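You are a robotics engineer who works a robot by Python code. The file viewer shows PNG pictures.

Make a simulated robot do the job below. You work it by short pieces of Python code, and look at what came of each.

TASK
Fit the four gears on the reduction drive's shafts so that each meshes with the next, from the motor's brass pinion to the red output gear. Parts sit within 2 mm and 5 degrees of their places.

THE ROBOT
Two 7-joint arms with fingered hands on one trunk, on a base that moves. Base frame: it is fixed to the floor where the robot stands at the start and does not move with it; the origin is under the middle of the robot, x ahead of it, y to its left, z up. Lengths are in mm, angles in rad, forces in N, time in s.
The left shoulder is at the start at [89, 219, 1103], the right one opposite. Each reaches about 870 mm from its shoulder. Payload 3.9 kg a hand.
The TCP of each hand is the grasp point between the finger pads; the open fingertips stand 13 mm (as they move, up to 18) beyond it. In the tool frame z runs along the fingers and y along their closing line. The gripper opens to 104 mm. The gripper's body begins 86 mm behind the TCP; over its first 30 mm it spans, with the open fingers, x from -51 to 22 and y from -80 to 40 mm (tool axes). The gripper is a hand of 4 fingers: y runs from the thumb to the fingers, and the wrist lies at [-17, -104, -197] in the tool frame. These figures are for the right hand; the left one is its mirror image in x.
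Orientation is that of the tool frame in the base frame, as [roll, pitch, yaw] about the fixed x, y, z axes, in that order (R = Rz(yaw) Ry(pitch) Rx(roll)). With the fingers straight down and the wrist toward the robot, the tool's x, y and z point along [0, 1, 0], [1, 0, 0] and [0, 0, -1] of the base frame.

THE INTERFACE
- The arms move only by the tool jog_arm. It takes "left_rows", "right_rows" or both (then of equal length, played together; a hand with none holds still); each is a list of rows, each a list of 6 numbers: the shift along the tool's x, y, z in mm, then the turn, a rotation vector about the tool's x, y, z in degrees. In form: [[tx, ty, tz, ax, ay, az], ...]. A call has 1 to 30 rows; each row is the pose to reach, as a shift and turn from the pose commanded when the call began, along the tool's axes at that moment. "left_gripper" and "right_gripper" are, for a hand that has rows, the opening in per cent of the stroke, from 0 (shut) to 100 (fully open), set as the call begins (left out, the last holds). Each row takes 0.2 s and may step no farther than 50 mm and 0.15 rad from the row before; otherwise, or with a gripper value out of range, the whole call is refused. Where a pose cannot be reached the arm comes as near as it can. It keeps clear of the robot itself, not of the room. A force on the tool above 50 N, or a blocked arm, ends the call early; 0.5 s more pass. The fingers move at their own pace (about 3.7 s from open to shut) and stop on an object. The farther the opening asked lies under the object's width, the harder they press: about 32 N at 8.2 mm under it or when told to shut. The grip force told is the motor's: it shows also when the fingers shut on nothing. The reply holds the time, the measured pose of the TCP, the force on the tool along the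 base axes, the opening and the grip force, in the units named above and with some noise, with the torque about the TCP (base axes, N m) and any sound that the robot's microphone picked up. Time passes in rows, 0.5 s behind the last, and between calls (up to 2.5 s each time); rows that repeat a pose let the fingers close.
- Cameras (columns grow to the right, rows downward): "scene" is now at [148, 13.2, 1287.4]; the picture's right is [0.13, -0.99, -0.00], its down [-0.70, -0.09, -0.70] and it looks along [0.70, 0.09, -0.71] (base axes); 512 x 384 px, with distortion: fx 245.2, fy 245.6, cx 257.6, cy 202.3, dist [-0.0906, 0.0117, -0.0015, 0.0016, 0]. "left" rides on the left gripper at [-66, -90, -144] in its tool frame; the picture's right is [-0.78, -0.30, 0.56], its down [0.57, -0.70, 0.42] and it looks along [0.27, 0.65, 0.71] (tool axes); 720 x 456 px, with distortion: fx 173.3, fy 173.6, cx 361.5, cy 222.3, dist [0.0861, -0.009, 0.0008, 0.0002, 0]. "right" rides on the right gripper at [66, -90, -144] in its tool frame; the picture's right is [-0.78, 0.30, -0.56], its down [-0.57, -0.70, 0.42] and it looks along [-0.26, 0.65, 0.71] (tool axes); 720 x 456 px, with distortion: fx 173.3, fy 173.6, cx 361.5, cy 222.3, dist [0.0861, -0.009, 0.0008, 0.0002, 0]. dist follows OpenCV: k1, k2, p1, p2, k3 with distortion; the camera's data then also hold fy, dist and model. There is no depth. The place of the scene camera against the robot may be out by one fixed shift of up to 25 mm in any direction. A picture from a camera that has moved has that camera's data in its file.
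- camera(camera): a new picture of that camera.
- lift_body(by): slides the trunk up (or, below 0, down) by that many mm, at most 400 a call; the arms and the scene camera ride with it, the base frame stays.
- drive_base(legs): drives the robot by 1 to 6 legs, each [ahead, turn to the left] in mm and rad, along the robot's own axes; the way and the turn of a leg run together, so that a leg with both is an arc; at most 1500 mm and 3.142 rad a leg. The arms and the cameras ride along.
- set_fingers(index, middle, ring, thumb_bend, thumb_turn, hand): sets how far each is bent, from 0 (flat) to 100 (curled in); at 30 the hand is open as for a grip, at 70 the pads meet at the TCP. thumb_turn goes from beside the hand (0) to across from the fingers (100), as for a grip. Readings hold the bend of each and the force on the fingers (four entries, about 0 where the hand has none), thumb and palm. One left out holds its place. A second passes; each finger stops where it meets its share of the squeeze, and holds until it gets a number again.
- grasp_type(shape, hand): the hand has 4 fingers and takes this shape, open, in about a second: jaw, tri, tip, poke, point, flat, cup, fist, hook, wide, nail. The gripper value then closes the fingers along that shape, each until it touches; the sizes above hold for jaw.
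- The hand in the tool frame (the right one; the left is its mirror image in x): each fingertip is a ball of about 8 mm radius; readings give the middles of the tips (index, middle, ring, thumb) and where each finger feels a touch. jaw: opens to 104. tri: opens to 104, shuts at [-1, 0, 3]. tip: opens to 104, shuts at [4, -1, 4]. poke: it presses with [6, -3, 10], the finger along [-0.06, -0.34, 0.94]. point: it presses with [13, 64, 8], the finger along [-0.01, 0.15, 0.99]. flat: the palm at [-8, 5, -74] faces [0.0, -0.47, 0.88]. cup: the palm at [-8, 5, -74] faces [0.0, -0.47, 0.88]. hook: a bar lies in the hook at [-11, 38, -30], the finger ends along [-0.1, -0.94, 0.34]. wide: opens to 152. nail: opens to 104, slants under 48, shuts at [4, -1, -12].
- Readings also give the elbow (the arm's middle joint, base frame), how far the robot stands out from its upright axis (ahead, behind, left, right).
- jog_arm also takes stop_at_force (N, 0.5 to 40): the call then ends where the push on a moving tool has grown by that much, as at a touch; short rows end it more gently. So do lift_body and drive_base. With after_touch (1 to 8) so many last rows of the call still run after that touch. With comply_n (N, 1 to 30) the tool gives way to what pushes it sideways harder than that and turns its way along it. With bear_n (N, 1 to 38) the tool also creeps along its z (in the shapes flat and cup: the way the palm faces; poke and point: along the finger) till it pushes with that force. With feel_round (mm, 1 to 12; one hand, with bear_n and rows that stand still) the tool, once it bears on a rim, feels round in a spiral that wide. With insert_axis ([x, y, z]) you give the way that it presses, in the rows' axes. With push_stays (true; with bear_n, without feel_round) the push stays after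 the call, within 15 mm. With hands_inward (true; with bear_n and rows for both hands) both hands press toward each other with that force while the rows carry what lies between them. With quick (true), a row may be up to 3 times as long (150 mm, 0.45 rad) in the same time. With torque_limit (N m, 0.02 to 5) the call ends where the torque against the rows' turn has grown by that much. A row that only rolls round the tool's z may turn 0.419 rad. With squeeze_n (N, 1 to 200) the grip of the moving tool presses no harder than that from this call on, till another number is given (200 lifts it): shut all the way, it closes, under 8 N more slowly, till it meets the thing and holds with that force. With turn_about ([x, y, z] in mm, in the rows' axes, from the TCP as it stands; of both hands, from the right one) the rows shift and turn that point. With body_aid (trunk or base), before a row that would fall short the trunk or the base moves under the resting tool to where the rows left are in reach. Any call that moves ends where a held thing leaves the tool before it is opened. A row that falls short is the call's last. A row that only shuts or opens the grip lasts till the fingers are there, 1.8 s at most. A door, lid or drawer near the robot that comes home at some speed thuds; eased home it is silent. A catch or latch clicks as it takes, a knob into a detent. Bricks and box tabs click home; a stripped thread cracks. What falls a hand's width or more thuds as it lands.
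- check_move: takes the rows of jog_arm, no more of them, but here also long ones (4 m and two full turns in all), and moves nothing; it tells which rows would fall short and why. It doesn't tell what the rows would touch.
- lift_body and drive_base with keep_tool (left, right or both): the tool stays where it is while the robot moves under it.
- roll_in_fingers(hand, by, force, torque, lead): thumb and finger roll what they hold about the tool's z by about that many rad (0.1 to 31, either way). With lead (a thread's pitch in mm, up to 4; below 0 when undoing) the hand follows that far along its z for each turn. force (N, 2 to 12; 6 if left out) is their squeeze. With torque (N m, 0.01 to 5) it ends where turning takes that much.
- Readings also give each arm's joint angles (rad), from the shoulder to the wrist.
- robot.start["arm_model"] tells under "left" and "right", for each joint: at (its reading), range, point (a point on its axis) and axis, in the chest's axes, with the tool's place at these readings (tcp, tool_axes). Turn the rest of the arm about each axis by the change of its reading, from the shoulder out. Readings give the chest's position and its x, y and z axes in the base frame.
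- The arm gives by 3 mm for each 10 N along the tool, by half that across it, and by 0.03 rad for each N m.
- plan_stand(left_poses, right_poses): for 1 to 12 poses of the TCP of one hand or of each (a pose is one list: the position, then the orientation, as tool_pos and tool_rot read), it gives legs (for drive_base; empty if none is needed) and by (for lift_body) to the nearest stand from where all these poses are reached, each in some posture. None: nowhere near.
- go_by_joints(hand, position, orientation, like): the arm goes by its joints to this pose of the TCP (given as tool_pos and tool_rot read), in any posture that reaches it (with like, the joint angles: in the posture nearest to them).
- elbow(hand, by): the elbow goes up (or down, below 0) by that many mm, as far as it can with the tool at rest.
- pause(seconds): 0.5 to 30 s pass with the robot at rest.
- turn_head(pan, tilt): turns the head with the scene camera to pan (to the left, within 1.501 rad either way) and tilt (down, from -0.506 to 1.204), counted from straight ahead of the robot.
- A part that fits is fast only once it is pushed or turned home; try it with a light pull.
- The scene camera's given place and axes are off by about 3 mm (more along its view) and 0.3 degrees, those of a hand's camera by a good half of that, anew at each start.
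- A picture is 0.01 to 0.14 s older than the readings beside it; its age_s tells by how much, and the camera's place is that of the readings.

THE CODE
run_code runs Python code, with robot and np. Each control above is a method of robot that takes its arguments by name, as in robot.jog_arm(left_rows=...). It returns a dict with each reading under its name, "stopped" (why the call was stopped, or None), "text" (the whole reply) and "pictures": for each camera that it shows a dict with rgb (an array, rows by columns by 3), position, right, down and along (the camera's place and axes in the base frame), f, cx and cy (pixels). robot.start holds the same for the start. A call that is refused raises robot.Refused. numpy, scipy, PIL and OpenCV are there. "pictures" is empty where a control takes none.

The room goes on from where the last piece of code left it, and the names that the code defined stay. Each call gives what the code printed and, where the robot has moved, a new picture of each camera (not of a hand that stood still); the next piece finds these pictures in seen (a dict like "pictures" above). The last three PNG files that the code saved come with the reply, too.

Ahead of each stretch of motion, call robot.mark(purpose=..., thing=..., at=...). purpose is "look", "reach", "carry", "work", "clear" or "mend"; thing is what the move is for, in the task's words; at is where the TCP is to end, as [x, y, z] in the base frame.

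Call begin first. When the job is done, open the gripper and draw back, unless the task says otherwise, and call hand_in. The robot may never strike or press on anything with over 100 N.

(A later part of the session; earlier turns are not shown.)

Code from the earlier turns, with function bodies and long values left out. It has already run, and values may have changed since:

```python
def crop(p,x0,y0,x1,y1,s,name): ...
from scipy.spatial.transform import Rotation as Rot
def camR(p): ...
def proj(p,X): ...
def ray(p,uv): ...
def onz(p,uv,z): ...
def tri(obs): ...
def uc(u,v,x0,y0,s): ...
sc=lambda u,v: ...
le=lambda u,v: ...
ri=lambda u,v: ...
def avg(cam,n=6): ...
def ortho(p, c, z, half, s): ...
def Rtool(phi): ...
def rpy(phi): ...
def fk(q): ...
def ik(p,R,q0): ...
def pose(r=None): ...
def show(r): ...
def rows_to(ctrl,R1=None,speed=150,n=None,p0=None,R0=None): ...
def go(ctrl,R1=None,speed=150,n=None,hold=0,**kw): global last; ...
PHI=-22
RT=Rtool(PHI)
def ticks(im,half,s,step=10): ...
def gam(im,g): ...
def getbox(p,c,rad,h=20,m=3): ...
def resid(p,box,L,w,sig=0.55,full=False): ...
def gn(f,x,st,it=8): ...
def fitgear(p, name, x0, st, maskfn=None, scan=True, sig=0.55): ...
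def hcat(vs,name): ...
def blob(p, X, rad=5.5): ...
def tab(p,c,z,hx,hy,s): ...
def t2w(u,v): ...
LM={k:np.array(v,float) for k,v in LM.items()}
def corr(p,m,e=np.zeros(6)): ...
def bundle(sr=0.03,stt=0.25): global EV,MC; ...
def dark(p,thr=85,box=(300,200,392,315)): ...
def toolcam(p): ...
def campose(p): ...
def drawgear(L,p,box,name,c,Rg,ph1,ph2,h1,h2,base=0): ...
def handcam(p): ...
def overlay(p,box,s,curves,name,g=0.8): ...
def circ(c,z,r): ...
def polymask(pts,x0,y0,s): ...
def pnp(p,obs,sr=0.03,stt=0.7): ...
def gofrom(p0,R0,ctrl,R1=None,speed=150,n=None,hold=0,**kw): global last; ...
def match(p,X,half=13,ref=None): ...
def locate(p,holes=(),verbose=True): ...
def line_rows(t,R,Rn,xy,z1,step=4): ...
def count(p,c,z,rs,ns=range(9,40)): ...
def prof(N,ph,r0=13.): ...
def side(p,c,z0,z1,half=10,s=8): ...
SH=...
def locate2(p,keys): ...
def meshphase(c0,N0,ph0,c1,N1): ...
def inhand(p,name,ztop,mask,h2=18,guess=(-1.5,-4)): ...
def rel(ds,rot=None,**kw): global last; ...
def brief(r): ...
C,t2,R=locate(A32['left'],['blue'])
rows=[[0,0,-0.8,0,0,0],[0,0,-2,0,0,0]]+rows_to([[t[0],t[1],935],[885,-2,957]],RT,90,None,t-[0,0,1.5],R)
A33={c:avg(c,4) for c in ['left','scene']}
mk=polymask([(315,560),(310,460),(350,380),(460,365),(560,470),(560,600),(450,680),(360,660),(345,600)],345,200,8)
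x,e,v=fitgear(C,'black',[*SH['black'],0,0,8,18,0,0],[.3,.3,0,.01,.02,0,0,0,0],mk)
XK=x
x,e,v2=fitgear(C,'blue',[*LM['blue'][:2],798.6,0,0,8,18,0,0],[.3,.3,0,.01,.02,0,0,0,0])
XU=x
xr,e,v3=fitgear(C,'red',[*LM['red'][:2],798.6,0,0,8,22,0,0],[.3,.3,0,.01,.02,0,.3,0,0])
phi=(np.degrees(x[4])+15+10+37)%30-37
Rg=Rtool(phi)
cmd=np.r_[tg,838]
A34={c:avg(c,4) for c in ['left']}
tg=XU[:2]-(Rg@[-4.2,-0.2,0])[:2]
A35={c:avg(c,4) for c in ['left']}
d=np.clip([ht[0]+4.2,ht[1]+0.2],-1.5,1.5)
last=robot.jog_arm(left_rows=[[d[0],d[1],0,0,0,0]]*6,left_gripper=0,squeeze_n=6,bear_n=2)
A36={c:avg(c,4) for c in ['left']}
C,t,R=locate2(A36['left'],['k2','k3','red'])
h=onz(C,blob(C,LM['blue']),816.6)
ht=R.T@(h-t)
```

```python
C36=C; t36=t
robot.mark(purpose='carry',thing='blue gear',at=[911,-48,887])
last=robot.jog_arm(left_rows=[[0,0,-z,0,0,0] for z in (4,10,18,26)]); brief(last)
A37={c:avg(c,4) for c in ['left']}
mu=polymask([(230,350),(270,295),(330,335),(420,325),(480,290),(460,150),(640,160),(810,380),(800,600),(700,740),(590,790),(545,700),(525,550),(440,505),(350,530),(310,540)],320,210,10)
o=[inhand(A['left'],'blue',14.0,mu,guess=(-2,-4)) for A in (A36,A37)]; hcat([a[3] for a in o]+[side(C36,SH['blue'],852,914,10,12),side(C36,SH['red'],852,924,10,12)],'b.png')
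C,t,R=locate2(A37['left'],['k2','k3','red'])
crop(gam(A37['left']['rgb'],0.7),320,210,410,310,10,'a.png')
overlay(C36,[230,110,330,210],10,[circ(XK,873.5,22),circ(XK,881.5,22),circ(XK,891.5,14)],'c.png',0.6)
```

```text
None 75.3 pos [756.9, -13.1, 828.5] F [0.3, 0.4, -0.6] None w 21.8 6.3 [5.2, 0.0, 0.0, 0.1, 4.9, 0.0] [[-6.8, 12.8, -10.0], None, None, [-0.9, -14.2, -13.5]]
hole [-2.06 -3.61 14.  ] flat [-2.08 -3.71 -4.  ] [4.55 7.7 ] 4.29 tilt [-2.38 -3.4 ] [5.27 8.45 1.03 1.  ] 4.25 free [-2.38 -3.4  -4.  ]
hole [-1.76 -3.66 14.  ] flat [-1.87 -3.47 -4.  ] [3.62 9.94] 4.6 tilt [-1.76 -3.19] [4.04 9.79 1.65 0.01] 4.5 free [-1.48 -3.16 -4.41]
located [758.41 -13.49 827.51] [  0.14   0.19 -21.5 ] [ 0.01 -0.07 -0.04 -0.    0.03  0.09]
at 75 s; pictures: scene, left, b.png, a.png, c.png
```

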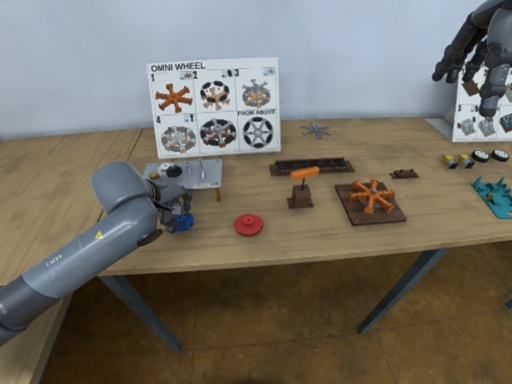

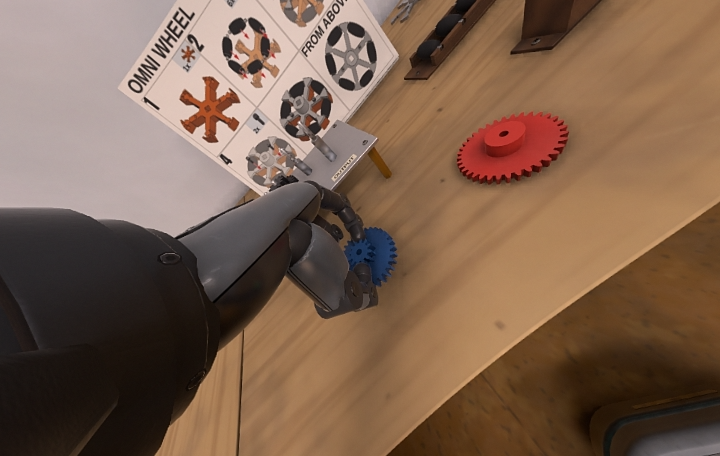

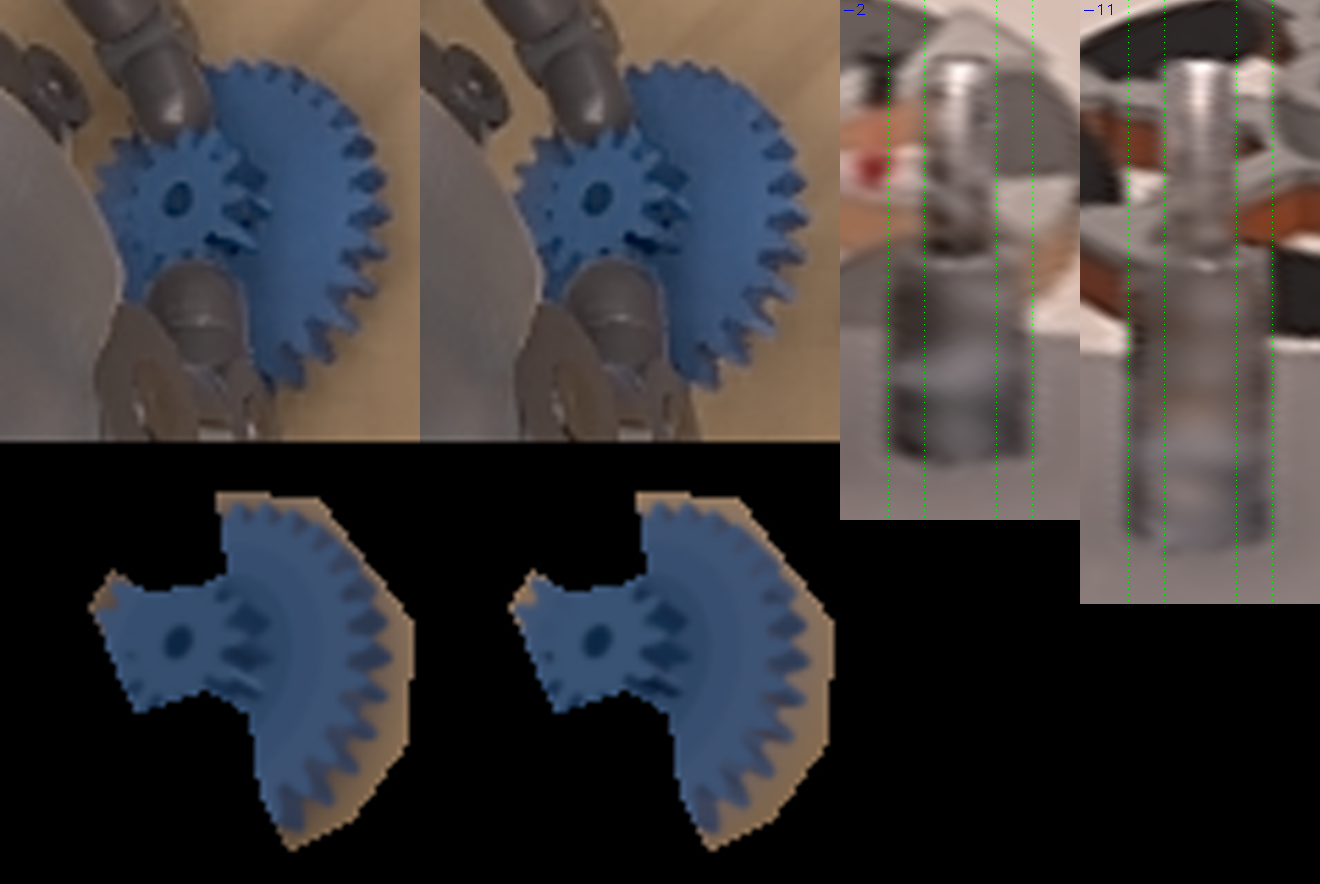

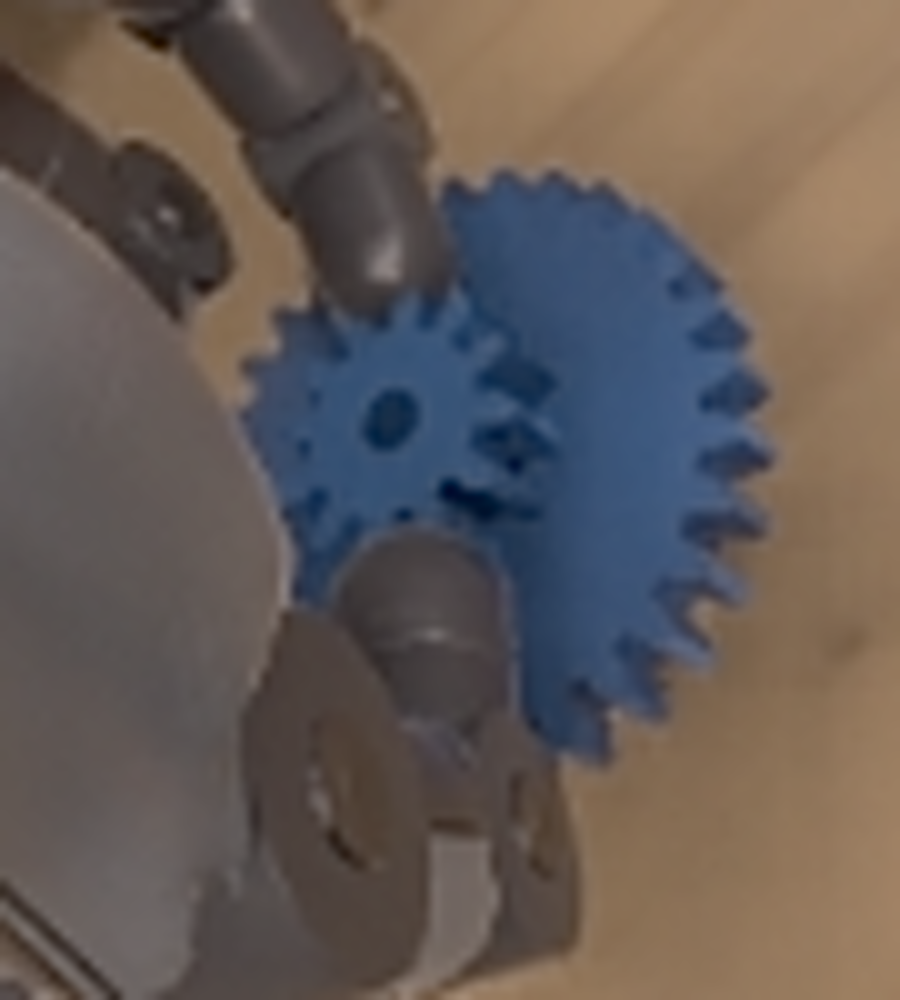

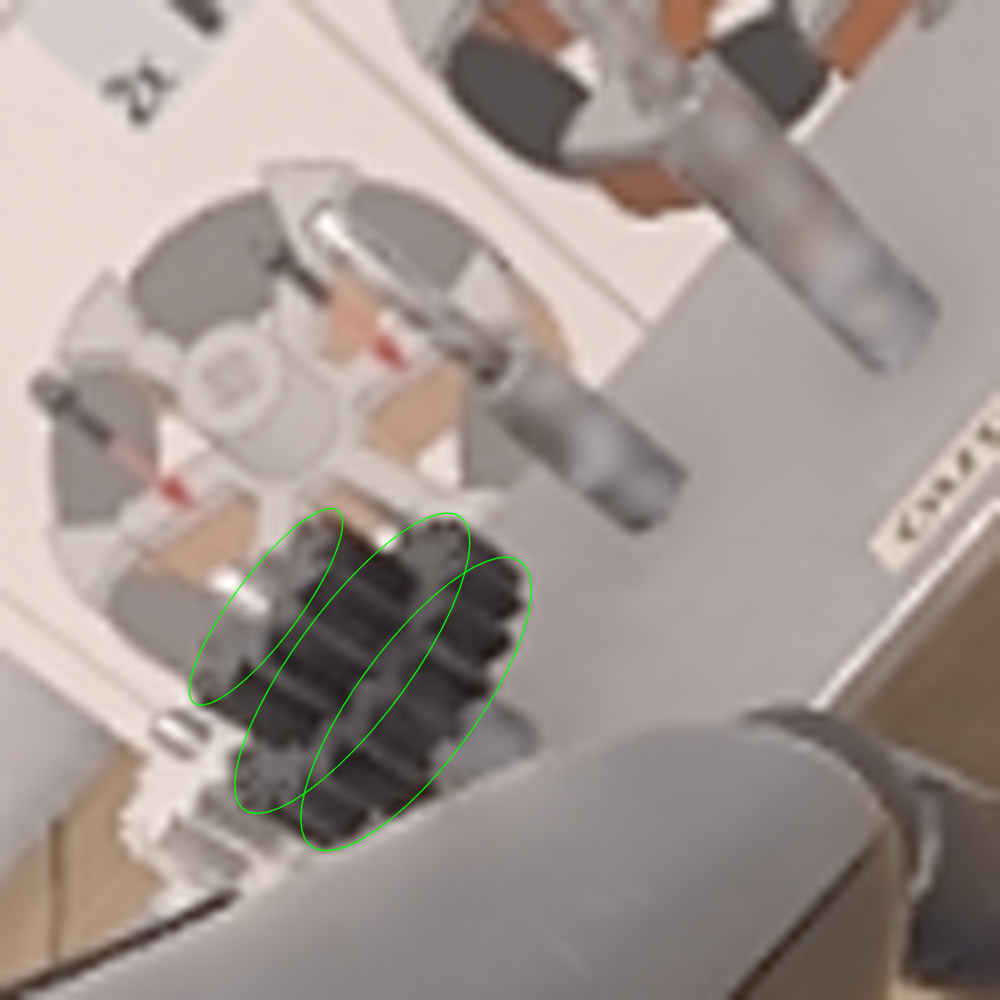

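```python
SH['black'][:2]=XK[:2]; SH['blue'][:2]=[909.2,-51.7]
want=meshphase(SH['black'],12,np.degrees(XK[4]),SH['blue'],30)
dphi=(want-4.0+6)%12-6; phi=PHI+dphi; Rn=Rtool(phi)
off=Rot.from_euler('z',dphi,degrees=True).apply([-1.8,-3.35,0]); tg=SH['blue'][:2]-off[:2]; print(want,phi,tg)
brief(gofrom(t,Rg,[[765,-15,925],[840,-30,950],[*tg,948],[*tg,916]],Rn,speed=115)); cmd=np.r_[tg,916]
A38={c:avg(c,4) for c in ['left']}
C,t,R=locate(A38['left'],['red','k2'])
h,x,x2,v=inhand(A38['left'],'blue',13.8,mu); hcat([v],'b.png')
print('gear bottom',t+R@RT.T@x2[:3],'top',t+R@RT.T@h)
crop(gam(A38['left']['rgb'],0.7),320,200,440,330,8,'a.png')
```

```text
0.32669804741415476 -25.673301952585845 [911.21 -48.47]
None 78.8 pos [911.1, -47.7, 918.1] F [0.4, 1.0, 0.7] None w 21.6 6.3 [5.7, 0.0, 0.1, 0.1, 5.4, 0.0] [[-5.9, 12.2, -8.5], None, None, [-1.8, -15.4, -11.9]]
located [911.51 -49.44 915.64] yaw [  0.3   -0.4  -26.09] [('out', 0.95), ('mtr', 0.91), ('FR', 0.96), ('FL', 0.95), ('BR', 0.94), 'k2'] [ 0.19 -0.12 -0.02 -0.02  0.13 -0.07 -0.04  0.06  0.12 -0.28 -0.34  0.33]
hole [-2.62 -3.64 13.8 ] flat [-2.55 -3.31 -4.2 ] [ 4.3  10.57] 5.72 tilt [-1.82 -3.17] [ 4.44 10.15  1.72 -2.63] 5.58 free [-1.82 -3.17 -4.2 ]
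gear bottom [909.5  -52.45 911.42] top [908.52 -52.92 929.41]
at 79 s; pictures: scene, left, b.png, a.png
```

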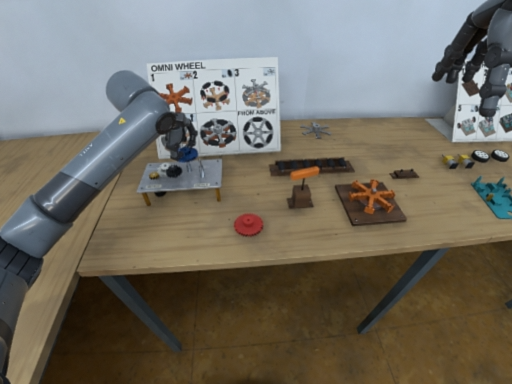

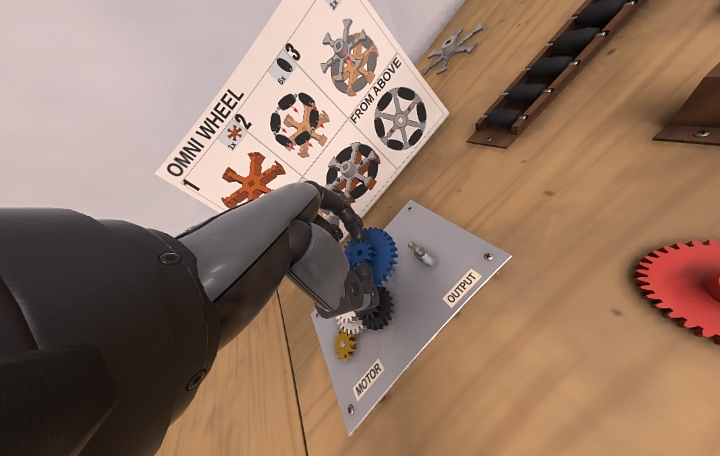

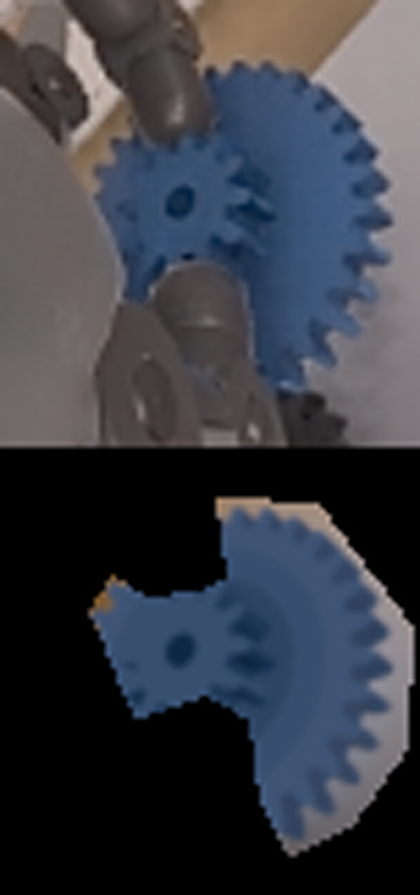

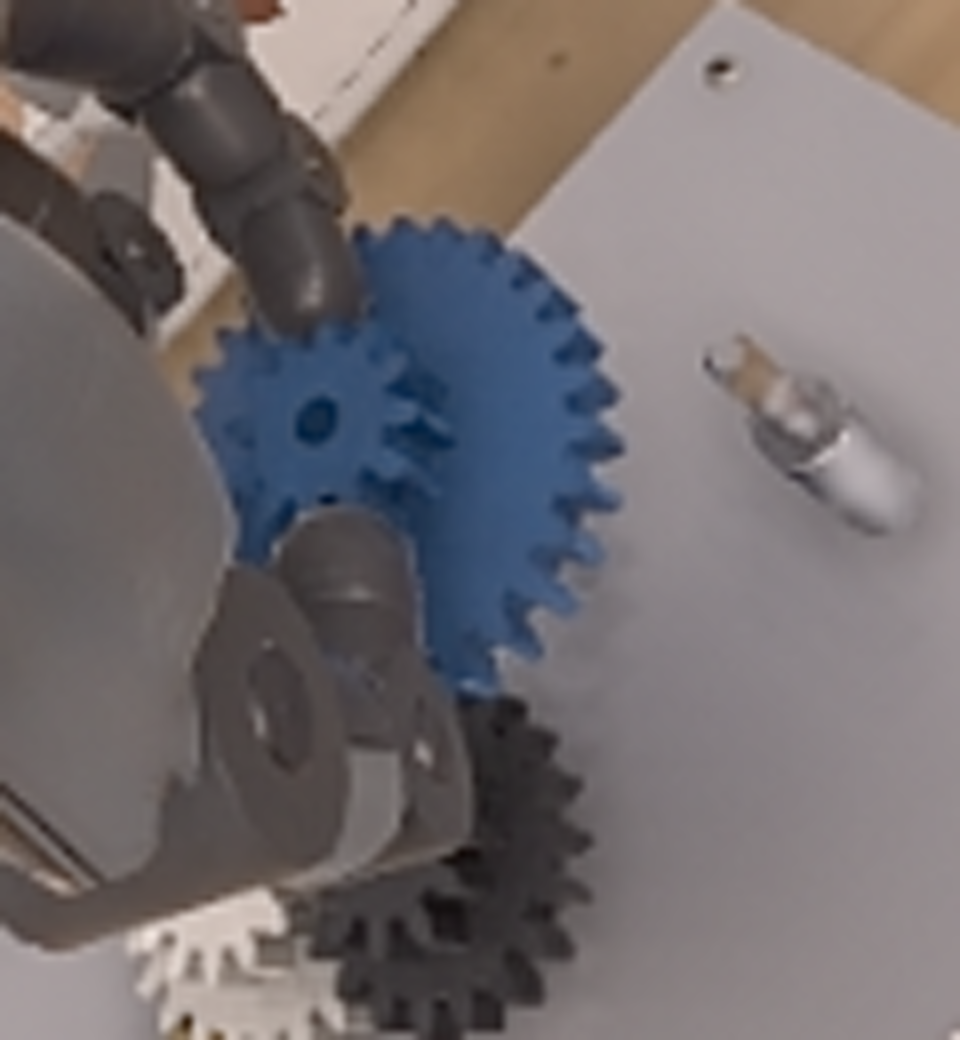

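```python
zs=[1,3,5.5,8,10.5,12.5]
brief(rel([[0.1,0.55,-z] for z in zs],[[-1.2,1.8,0.2]]*len(zs),stop_at_force=4))
A39={c:avg(c,4) for c in ['left']}
C,t,R=locate(A39['left'],['k2'])
h,x,x2,v=inhand(A39['left'],'blue',13.8,mu)
print('gear bottom',t+R@RT.T@x2[:3],'top',t+R@RT.T@h)
crop(gam(A39['left']['rgb'],0.7),320,200,440,330,8,'a.png')
```

```text
None 80.5 pos [910.9, -47.1, 904.8] F [-1.2, 0.0, -0.7] None w 21.5 6.1 [4.9, 0.0, 0.1, 0.1, 6.1, 0.0] [[-7.1, 12.7, -10.3], None, None, [-1.8, -15.4, -12.0]]
located [912.07 -48.77 903.63] yaw [ -1.32   1.39 -25.74] [('out', 0.96), ('mtr', 0.92), ('FR', 0.97), ('FL', 0.91), ('BR', 0.96), 'k2'] [ 0.26 -0.04  0.03  0.14  0.12 -0.03 -0.04 -0.06 -0.02 -0.44 -0.3   0.17]
hole [-2.78 -3.61 13.8 ] flat [-2.67 -3.49 -4.2 ] [ 4.81 10.37] 5.27 tilt [-2.6  -3.51] [ 4.78 10.52 -0.1  -0.54] 5.26 free [-1.77 -3.5  -5.27]
gear bottom [909.13 -52.17 899.57] top [909.45 -51.96 917.57]
at 81 s; pictures: scene, left, a.png
```

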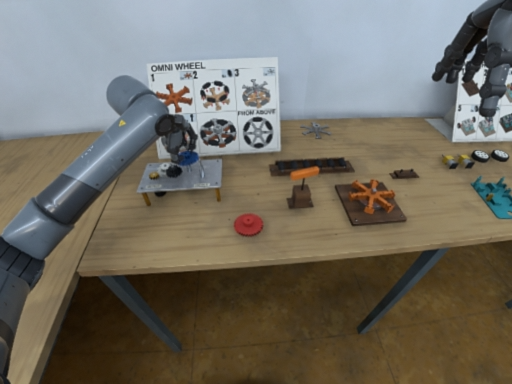

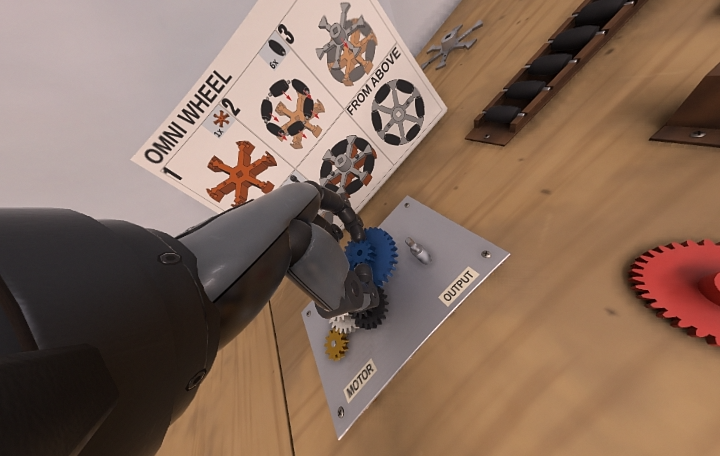

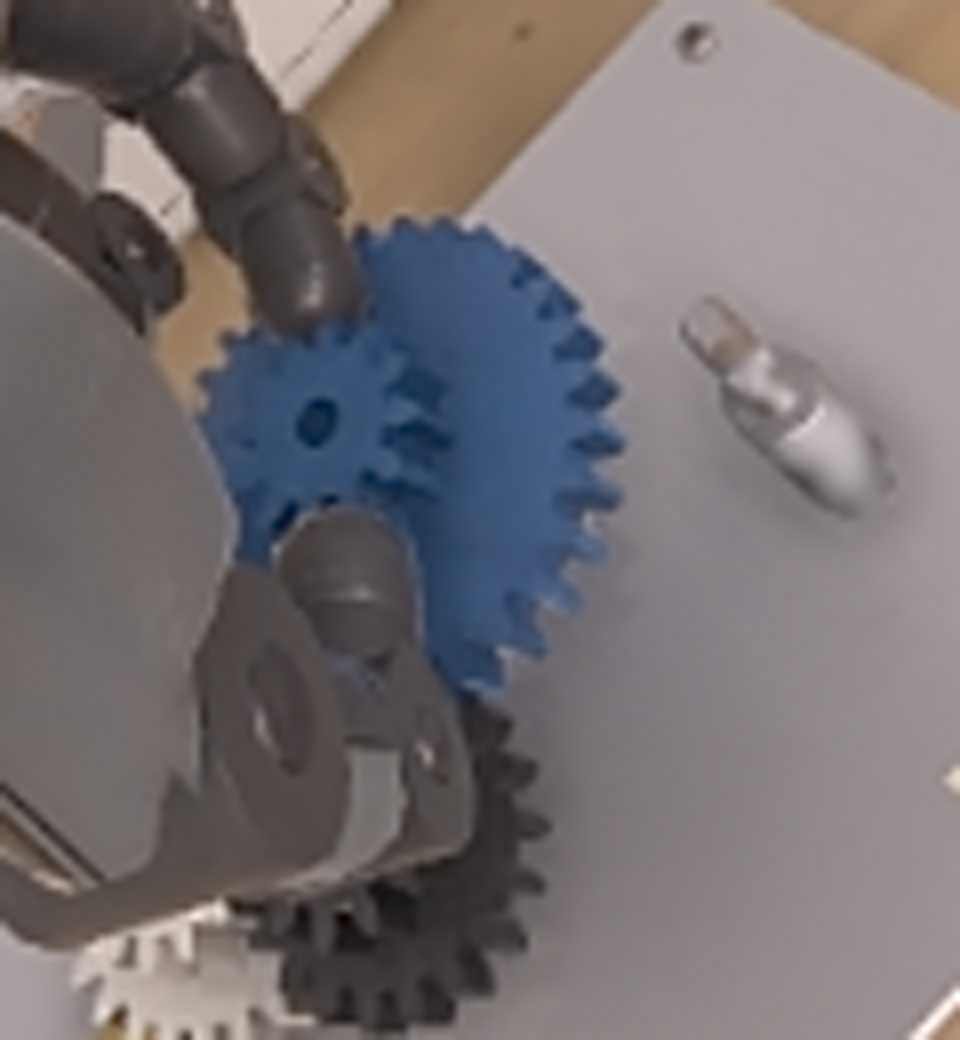

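```python
zs=np.arange(1,8)*2.55
brief(rel([[-0.15,0,-z] for z in zs],[[0,0,-0.6]]*len(zs),comply_n=1.5,stop_at_force=5))
A40={c:avg(c,4) for c in ['left']}
C,t,R=locate(A40['left'],['k2'])
h,x,x2,v=inhand(A40['left'],'blue',13.8,mu)
print('gear bottom',t+R@RT.T@x2[:3])
crop(gam(A40['left']['rgb'],0.7),320,200,440,330,8,'a.png')
```

```text
None 82.1 pos [910.8, -48.1, 888.8] F [-1.1, 0.4, 2.0] None w 21.6 6.4 [5.6, 0.0, 0.0, 0.1, 7.4, 0.0] [[-6.3, 11.4, -9.1], None, None, [-2.0, -14.9, -11.5]]
located [911.81 -48.91 888.21] yaw [ -1.33   1.32 -26.22] [('out', 0.95), ('mtr', 0.91), ('FR', 0.97), ('FL', 0.94), ('BR', 0.96), 'k2'] [ 0.24 -0.04 -0.07 -0.07  0.11 -0.02 -0.03  0.    0.04 -0.28 -0.23  0.36]
hole [ 0.18 -1.56 13.8 ] flat [-2.93 -3.5  -4.2 ] [ 5.34 11.09] 4.89 tilt [-2.74 -3.43] [ 5.42 10.84  0.62 -0.74] 4.86 free [-2.37 -3.47 -4.74]
gear bottom [908.7  -52.19 884.15]
at 82 s; pictures: scene, left, a.png
```

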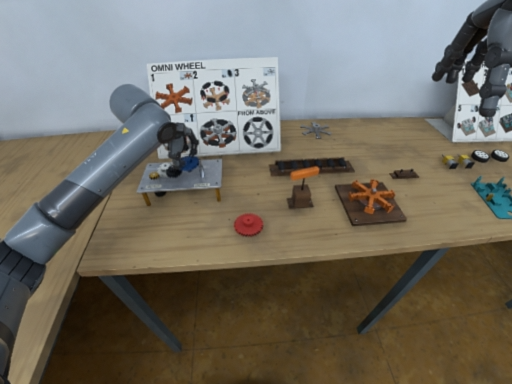

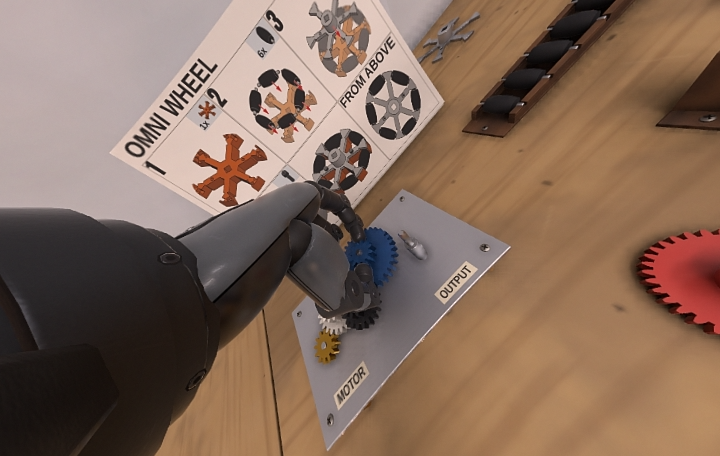

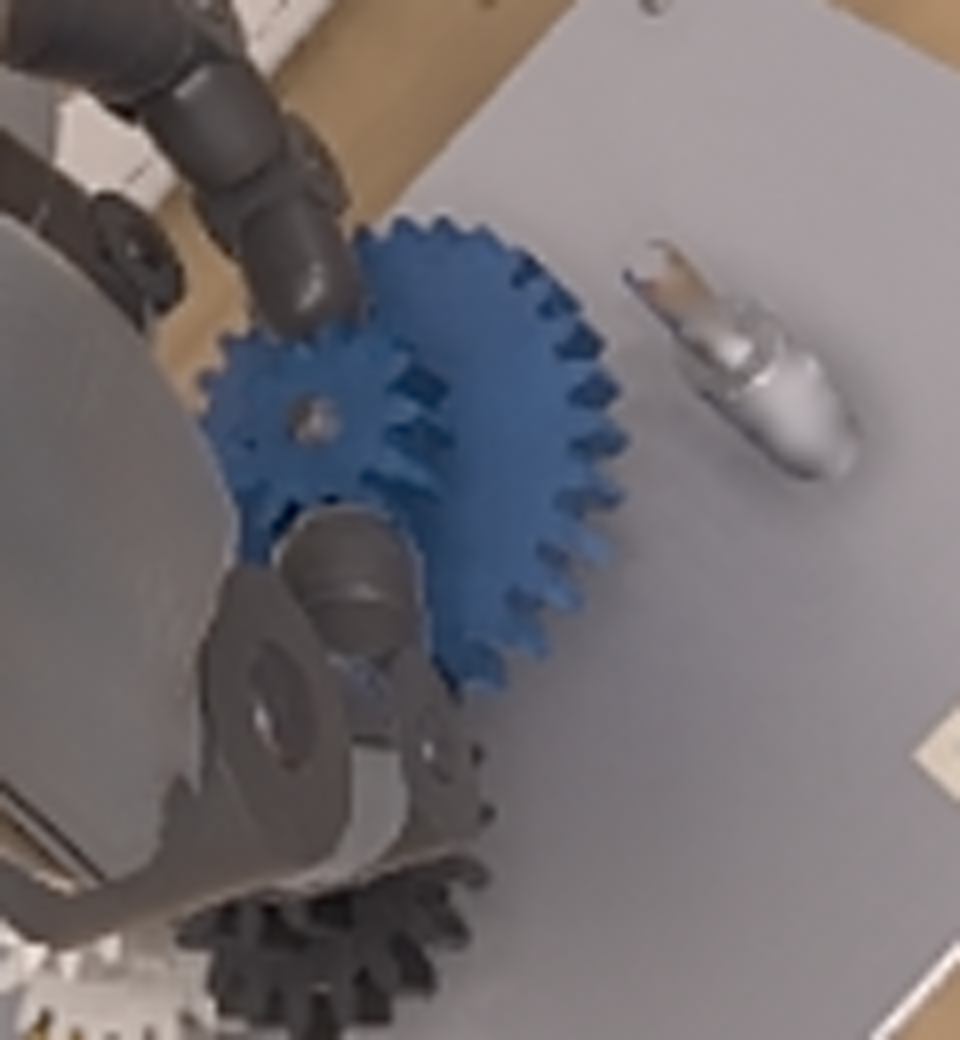

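```python
robot.mark(purpose='clear',thing='blue gear',at=[898,-50,965])
rows=[[0,0,-0.8,0,0,0],[0,0,-2,0,0,0]]+rows_to([[t[0],t[1],945],[898,-50,965]],RT,90,None,t-[0,0,2],R)
last=robot.jog_arm(left_rows=rows,left_gripper=33); brief(last)
A41={c:avg(c,4) for c in ['left','scene']}
C,t,R=locate(A41['left'],['red','k2']); C41=C
crop(gam(A41['left']['rgb'],0.7),345,200,475,330,8,'a.png')
crop(A41['scene'],130,130,230,210,10,'b.png')
```

```text
None 84.9 pos [895.7, -49.1, 965.2] F [-0.5, 0.2, -0.3] None w 34.2 0.0 [0.0, 0.0, 0.1, 0.1, 0.1, 0.0] None
located [898.43 -50.08 964.36] yaw [  0.01   0.21 -22.21] [('out', 0.97), ('mtr', 0.92), ('FR', 0.95), ('FL', 0.96), ('BR', 0.93), 'red', 'k2'] [ 0.14 -0.09  0.03 -0.01  0.03 -0.08  0.03  0.01 -0.   -0.28  0.03  0.16 -0.39  0.07]
at 85 s; pictures: scene, left, a.png, b.png
```

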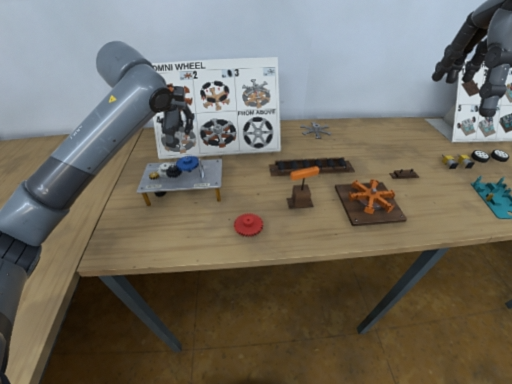

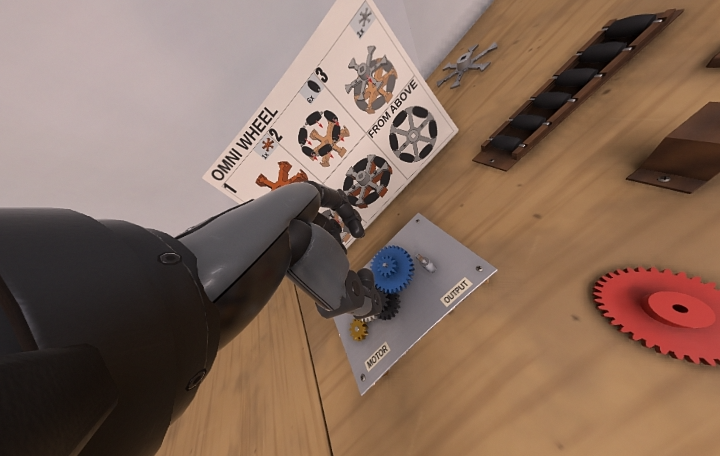

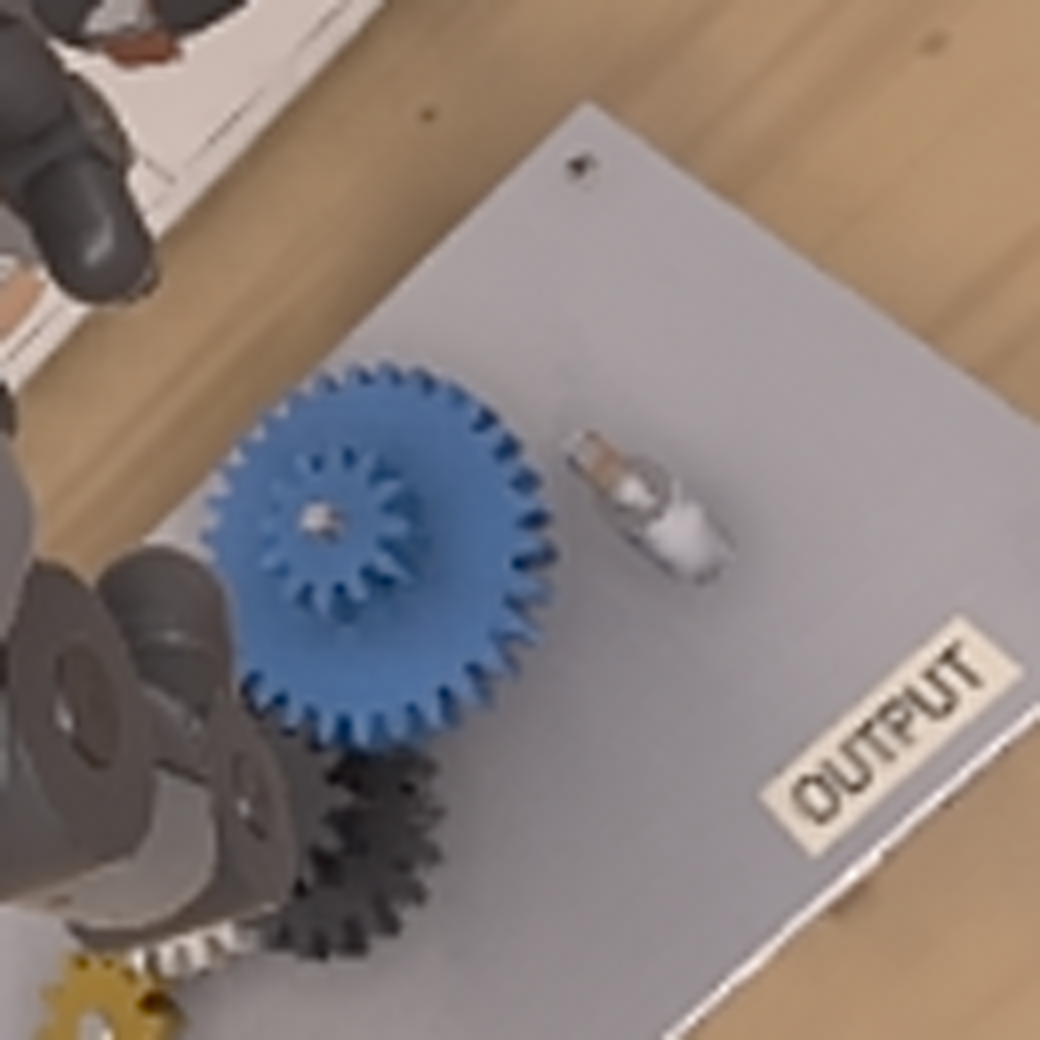

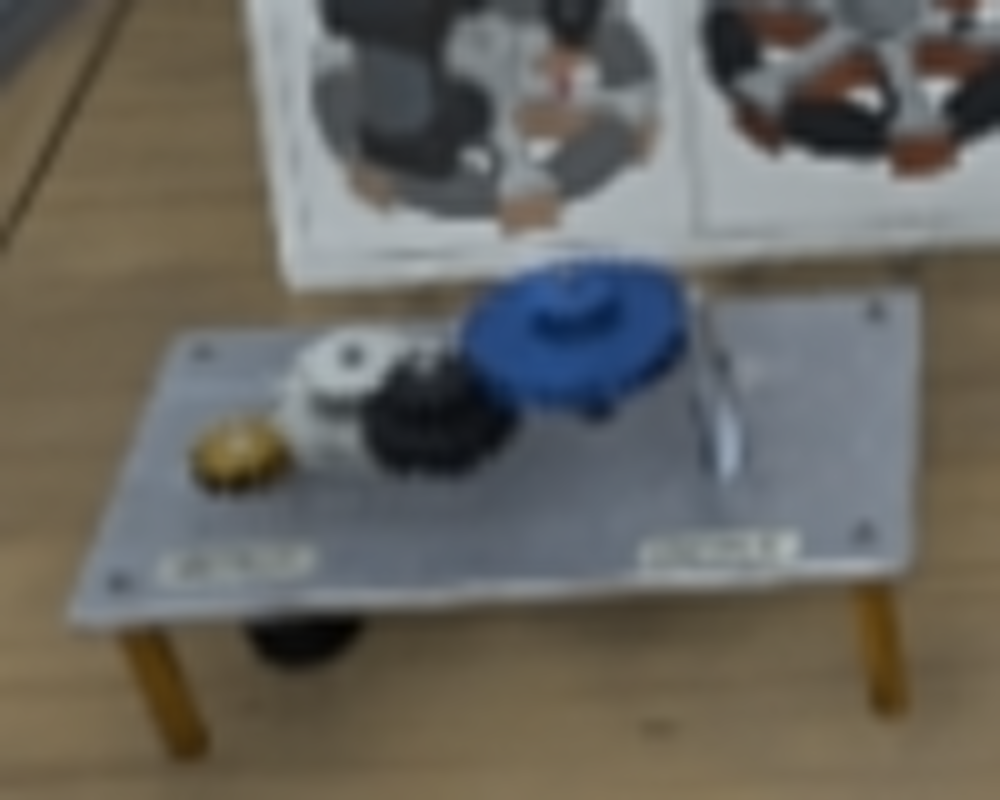

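```python
mu2=polymask([(195,530),(230,440),(330,360),(440,350),(540,430),(570,560),(540,680),(450,730),(330,735),(265,690),(245,590)],345,200,8)
x,e,v=fitgear(C,'blue',[*SH['blue'],0,0,8,18,0,0],[.3,.3,0,.01,.02,0,0,0,0],mu2);print('blue',x[:3],np.degrees(x[3:5]),e); XU2=x
print('s3-s4',np.linalg.norm(x[:2]-SH['red'][:2]))
hcat([v,side(C,SH['red'],852,924,10,12)],'b.png')
g=LM['red']; tg=g[:2]-(RT@[0.9,-0.6,0])[:2]
robot.mark(purpose='reach',thing='red output gear',at=[tg[0],tg[1],820])
last=robot.grasp_type(shape='tri',hand='left')
brief(gofrom(t,R,[[800,-125,968],[*tg,940],[*tg,856]],RT,speed=160,left_gripper=30)); cmd=np.r_[tg,856]
A42={c:avg(c,4) for c in ['left']}
C,t,R=locate2(A42['left'],['red','k6','k5']); print(cmd,campose(A42['left'])[0])
crop(gam(A42['left']['rgb'],0.7),330,215,430,315,10,'a.png')
```

```text
blue [908.74 -52.26 883.5 ] [0.98 7.26] 5.342150125423532
s3-s4 46.801970128654155
None 88.9 pos [726.4, -178.5, 856.4] F [0.3, -0.3, -0.3] None w 32.2 0.1 [0.0, 0.0, 0.0, 0.1, 0.0, 0.0] None
located [ 725.83 -179.78  856.85] [ -0.08   0.   -22.14] [ 0.05  0.01 -0.41  0.28  0.37 -1.51]
[ 727.8 -179.7  856. ] [ 725.63 -178.97  857.33]
at 89 s; pictures: scene, left, b.png, a.png
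```

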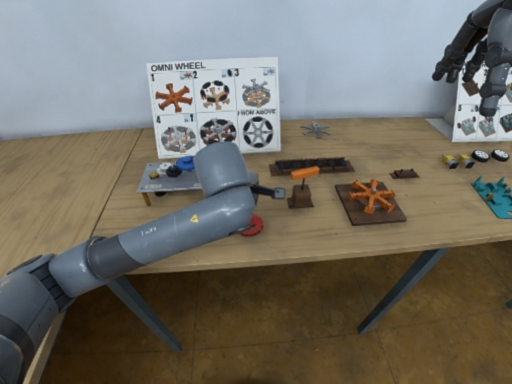

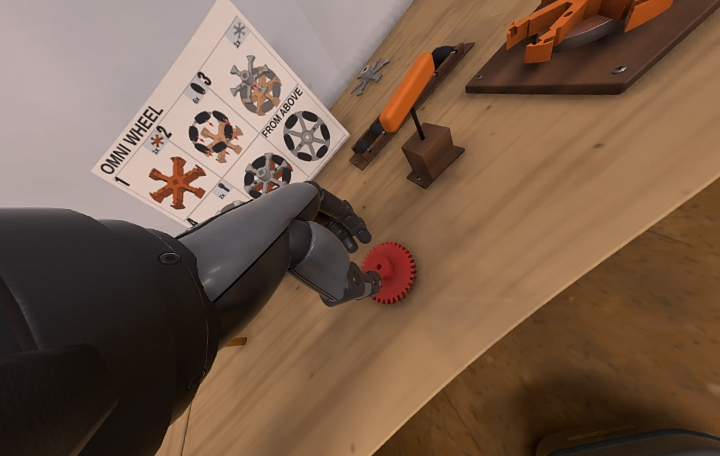

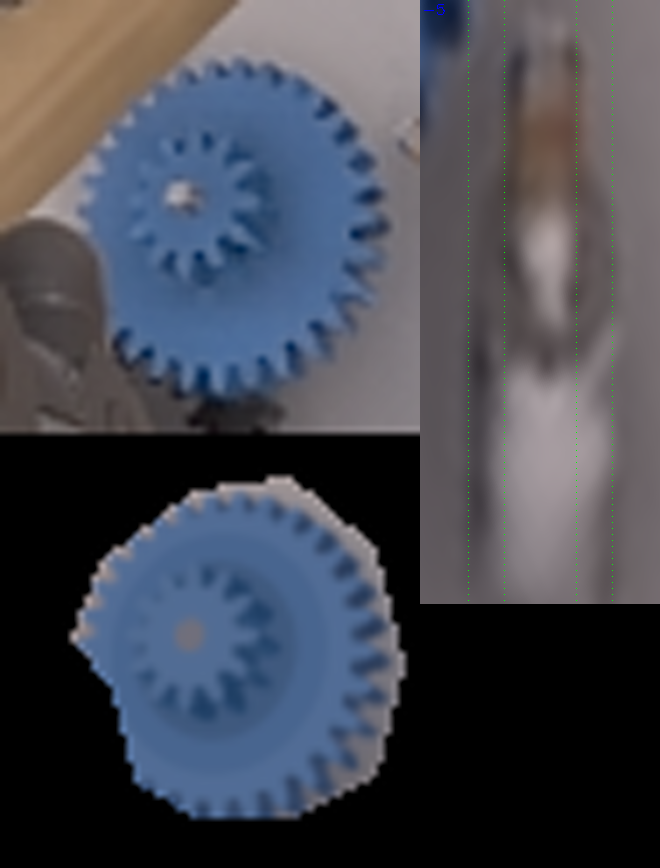

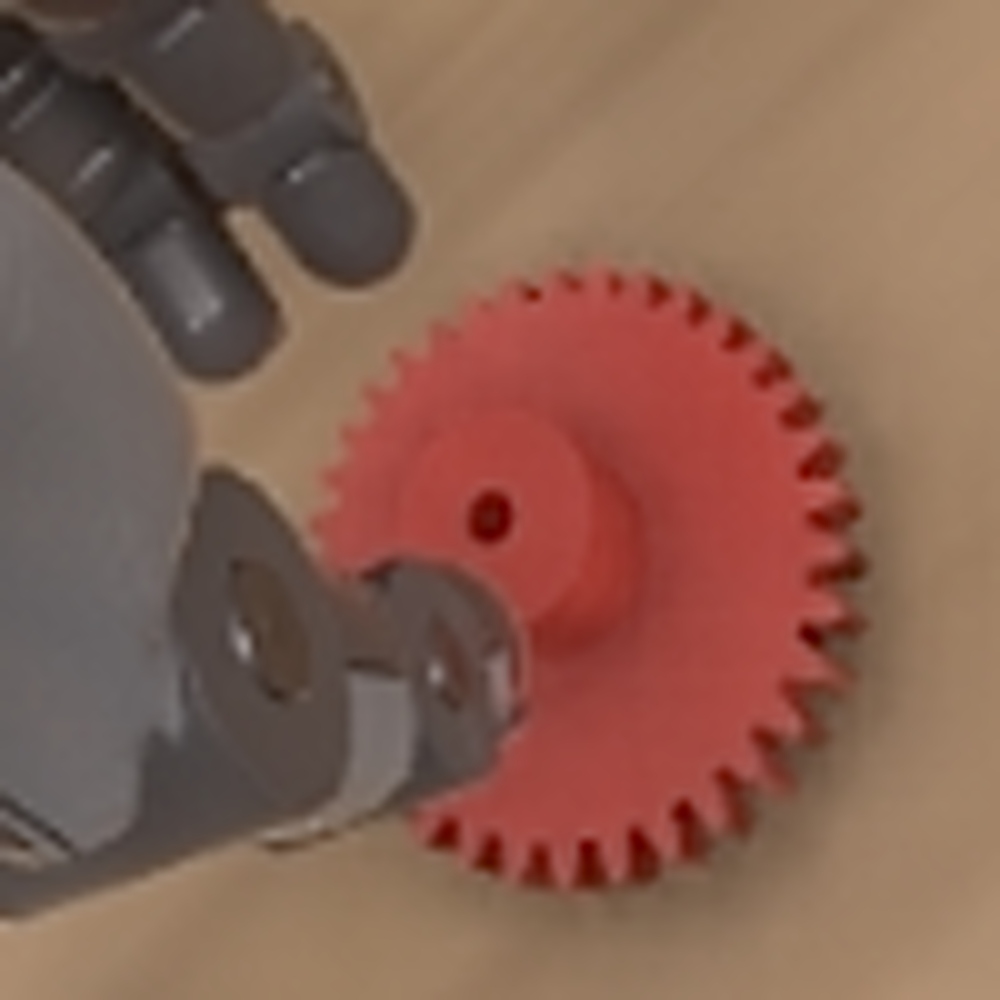

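```python
brief(gofrom((t+cmd)/2,RT,[[*tg,842],[*tg,818.5]],None,speed=30,stop_at_force=2.5))
A43={c:avg(c,4) for c in ['left']}
t=(campose(A43['left'])[0]+pose()[0]-[0,0,0.7])/2; print(t)
T=toolcam(A43['left']); H=handcam(A43['left']); zt=820.5-t[2]; ht=onz(T,blob(H,np.array([0,0,zt])),-zt); print(ht)
assert abs(ht[0]-.9)<2.5 and abs(ht[1])<3 and t[2]<823
d=np.clip([ht[0]-0.9,ht[1]+0.6],-1.5,1.5)
last=robot.jog_arm(left_rows=[[d[0],d[1],0,0,0,0]]*7,left_gripper=0,squeeze_n=8); show(last)
A44={c:avg(c,4) for c in ['left']}
print(campose(A44['left'])[0])
crop(gam(A44['left']['rgb'],0.7),320,210,420,310,10,'a.png')
```

```text
stopped in row 9 (left hand): the force on the tool changed by as much as was asked; the commanded pose now lies on the row's line, as far along as the tool got 91.6 pos [728.2, -178.7, 820.6] F [0.1, -0.5, 0.1] None w 32.5 0.0 [0.0, 0.1, 0.1, 0.0, 0.4, 0.0] [None, None, None, [-4.1, -28.3, 12.5]]
[ 728.48 -179.28  820.29]
[ 1.45 -1.07 -0.21]
stopped None
time_s 94.3
left_tool_pos [726.7, -178.3, 820.7]
left_tool_rot [3.141, 0.0, 1.184]
left_wrist_force [-1.0, 0.2, 0.5]
left_moment [0.02, 0.05, 0.0]
left_grip_width 19.1
left_gripper_force 7.1
left_bend [64.0, 64.0, 100.0, 62.0, 100.0]
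left_finger forces [2.4, 3.3, 0.1, 0.0, 6.0, 0.1]
left_fingertips [[-7.8, 17.4, 2.1], [10.7, 16.5, 4.5], [29.6, -5.0, -64.4], [0.0, -17.8, 3.9]]
left_joint angles [0.576, 0.745, -0.822, 2.152, 0.374, -1.553, 1.122]
left_elbow [561.0, 204.2, 915.2]
chest position [193.1, -64.2, 1088.8]
>> left_mean force: [0.1, -0.09, 0.7]
>> left_touch: [[-4.4, 12.1, 3.0], [7.5, 10.7, 3.7], -, [-0.3, -13.4, 3.7]]
>> right_mean force: [0.21, 0.0, -0.13]
>> left joints allow a turn about the tool's z of: [4.189, -0.698]
[ 726.93 -179.73  820.7 ]
at 94 s; pictures: scene, left, a.png
```

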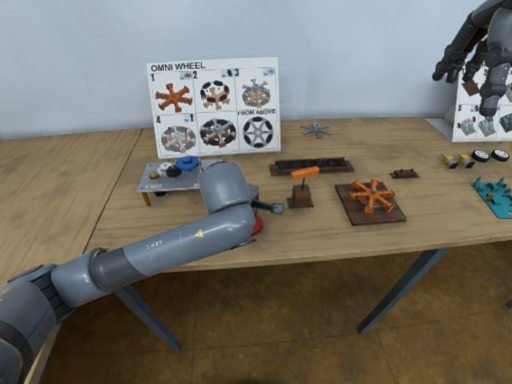

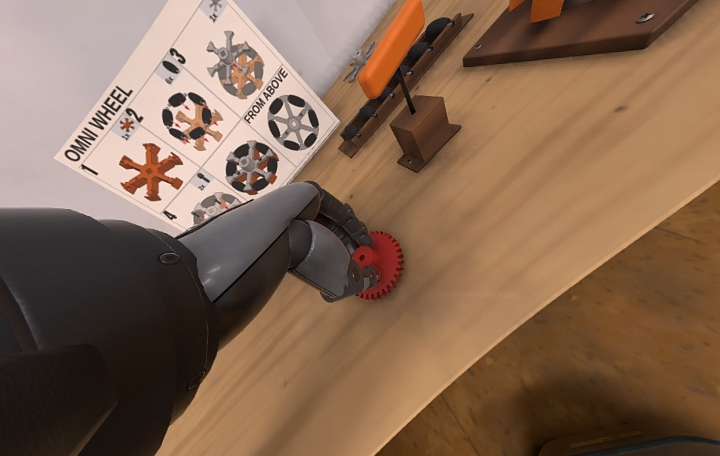

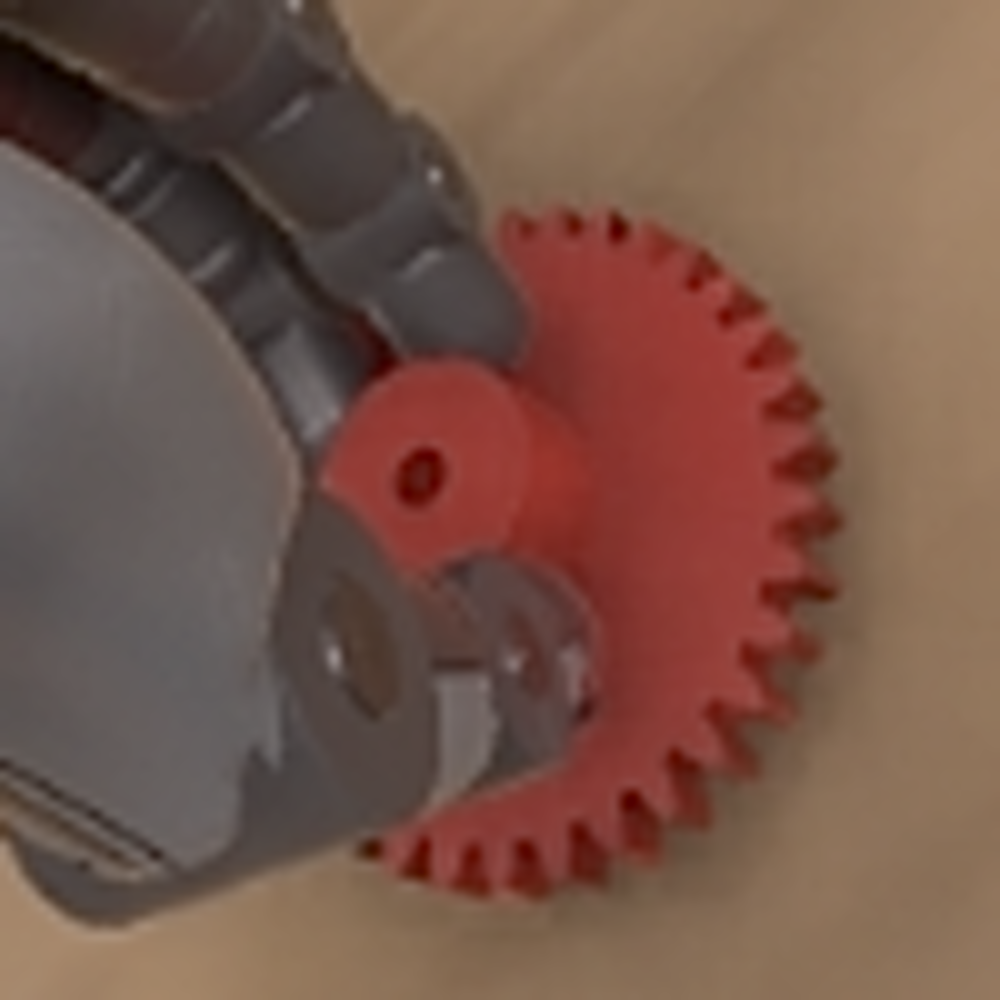

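```python
robot.mark(purpose='carry',thing='red output gear',at=[876,-87,916])
last=robot.jog_arm(left_rows=[[0,0,-z,0,0,0] for z in (4,10,18,26)]); brief(last)
A45={c:avg(c,4) for c in ['left']}
mr=polymask([(345,470),(410,380),(520,385),(550,320),(505,190),(680,190),(860,380),(870,600),(780,800),(600,920),(420,920),(400,860),(580,780),(620,650),(560,550),(470,535),(410,555)],320,210,10)
o=[inhand(A['left'],'red',0.1,mr,22,guess=(0,1)) for A in (A44,A45)]; hcat([a[3] for a in o],'b.png')
```

```text
None 95.6 pos [726.0, -179.6, 848.3] F [-0.9, 0.1, -0.2] None w 19.3 7.9 [2.6, 3.6, 0.0, 0.0, 6.4, 0.0] [[-4.7, 11.8, 4.3], [8.5, 11.3, 4.3], None, [0.5, -11.6, 2.5]]
hole [1.88 0.91 0.1 ] flat [  1.73   0.8  -21.9 ] [3.16 0.  ] 3.56 tilt [2.26 0.89] [ 3.05  0.    0.34 -1.57] 3.48 free [  2.06   0.9  -21.36]
hole [1.86 0.91 0.1 ] flat [  1.81   0.77 -21.9 ] [3.23 0.  ] 3.89 tilt [2.24 0.78] [ 3.01  0.    0.06 -1.49] 3.83 free [  2.24   0.78 -21.9 ]
at 96 s; pictures: scene, left, b.png
```

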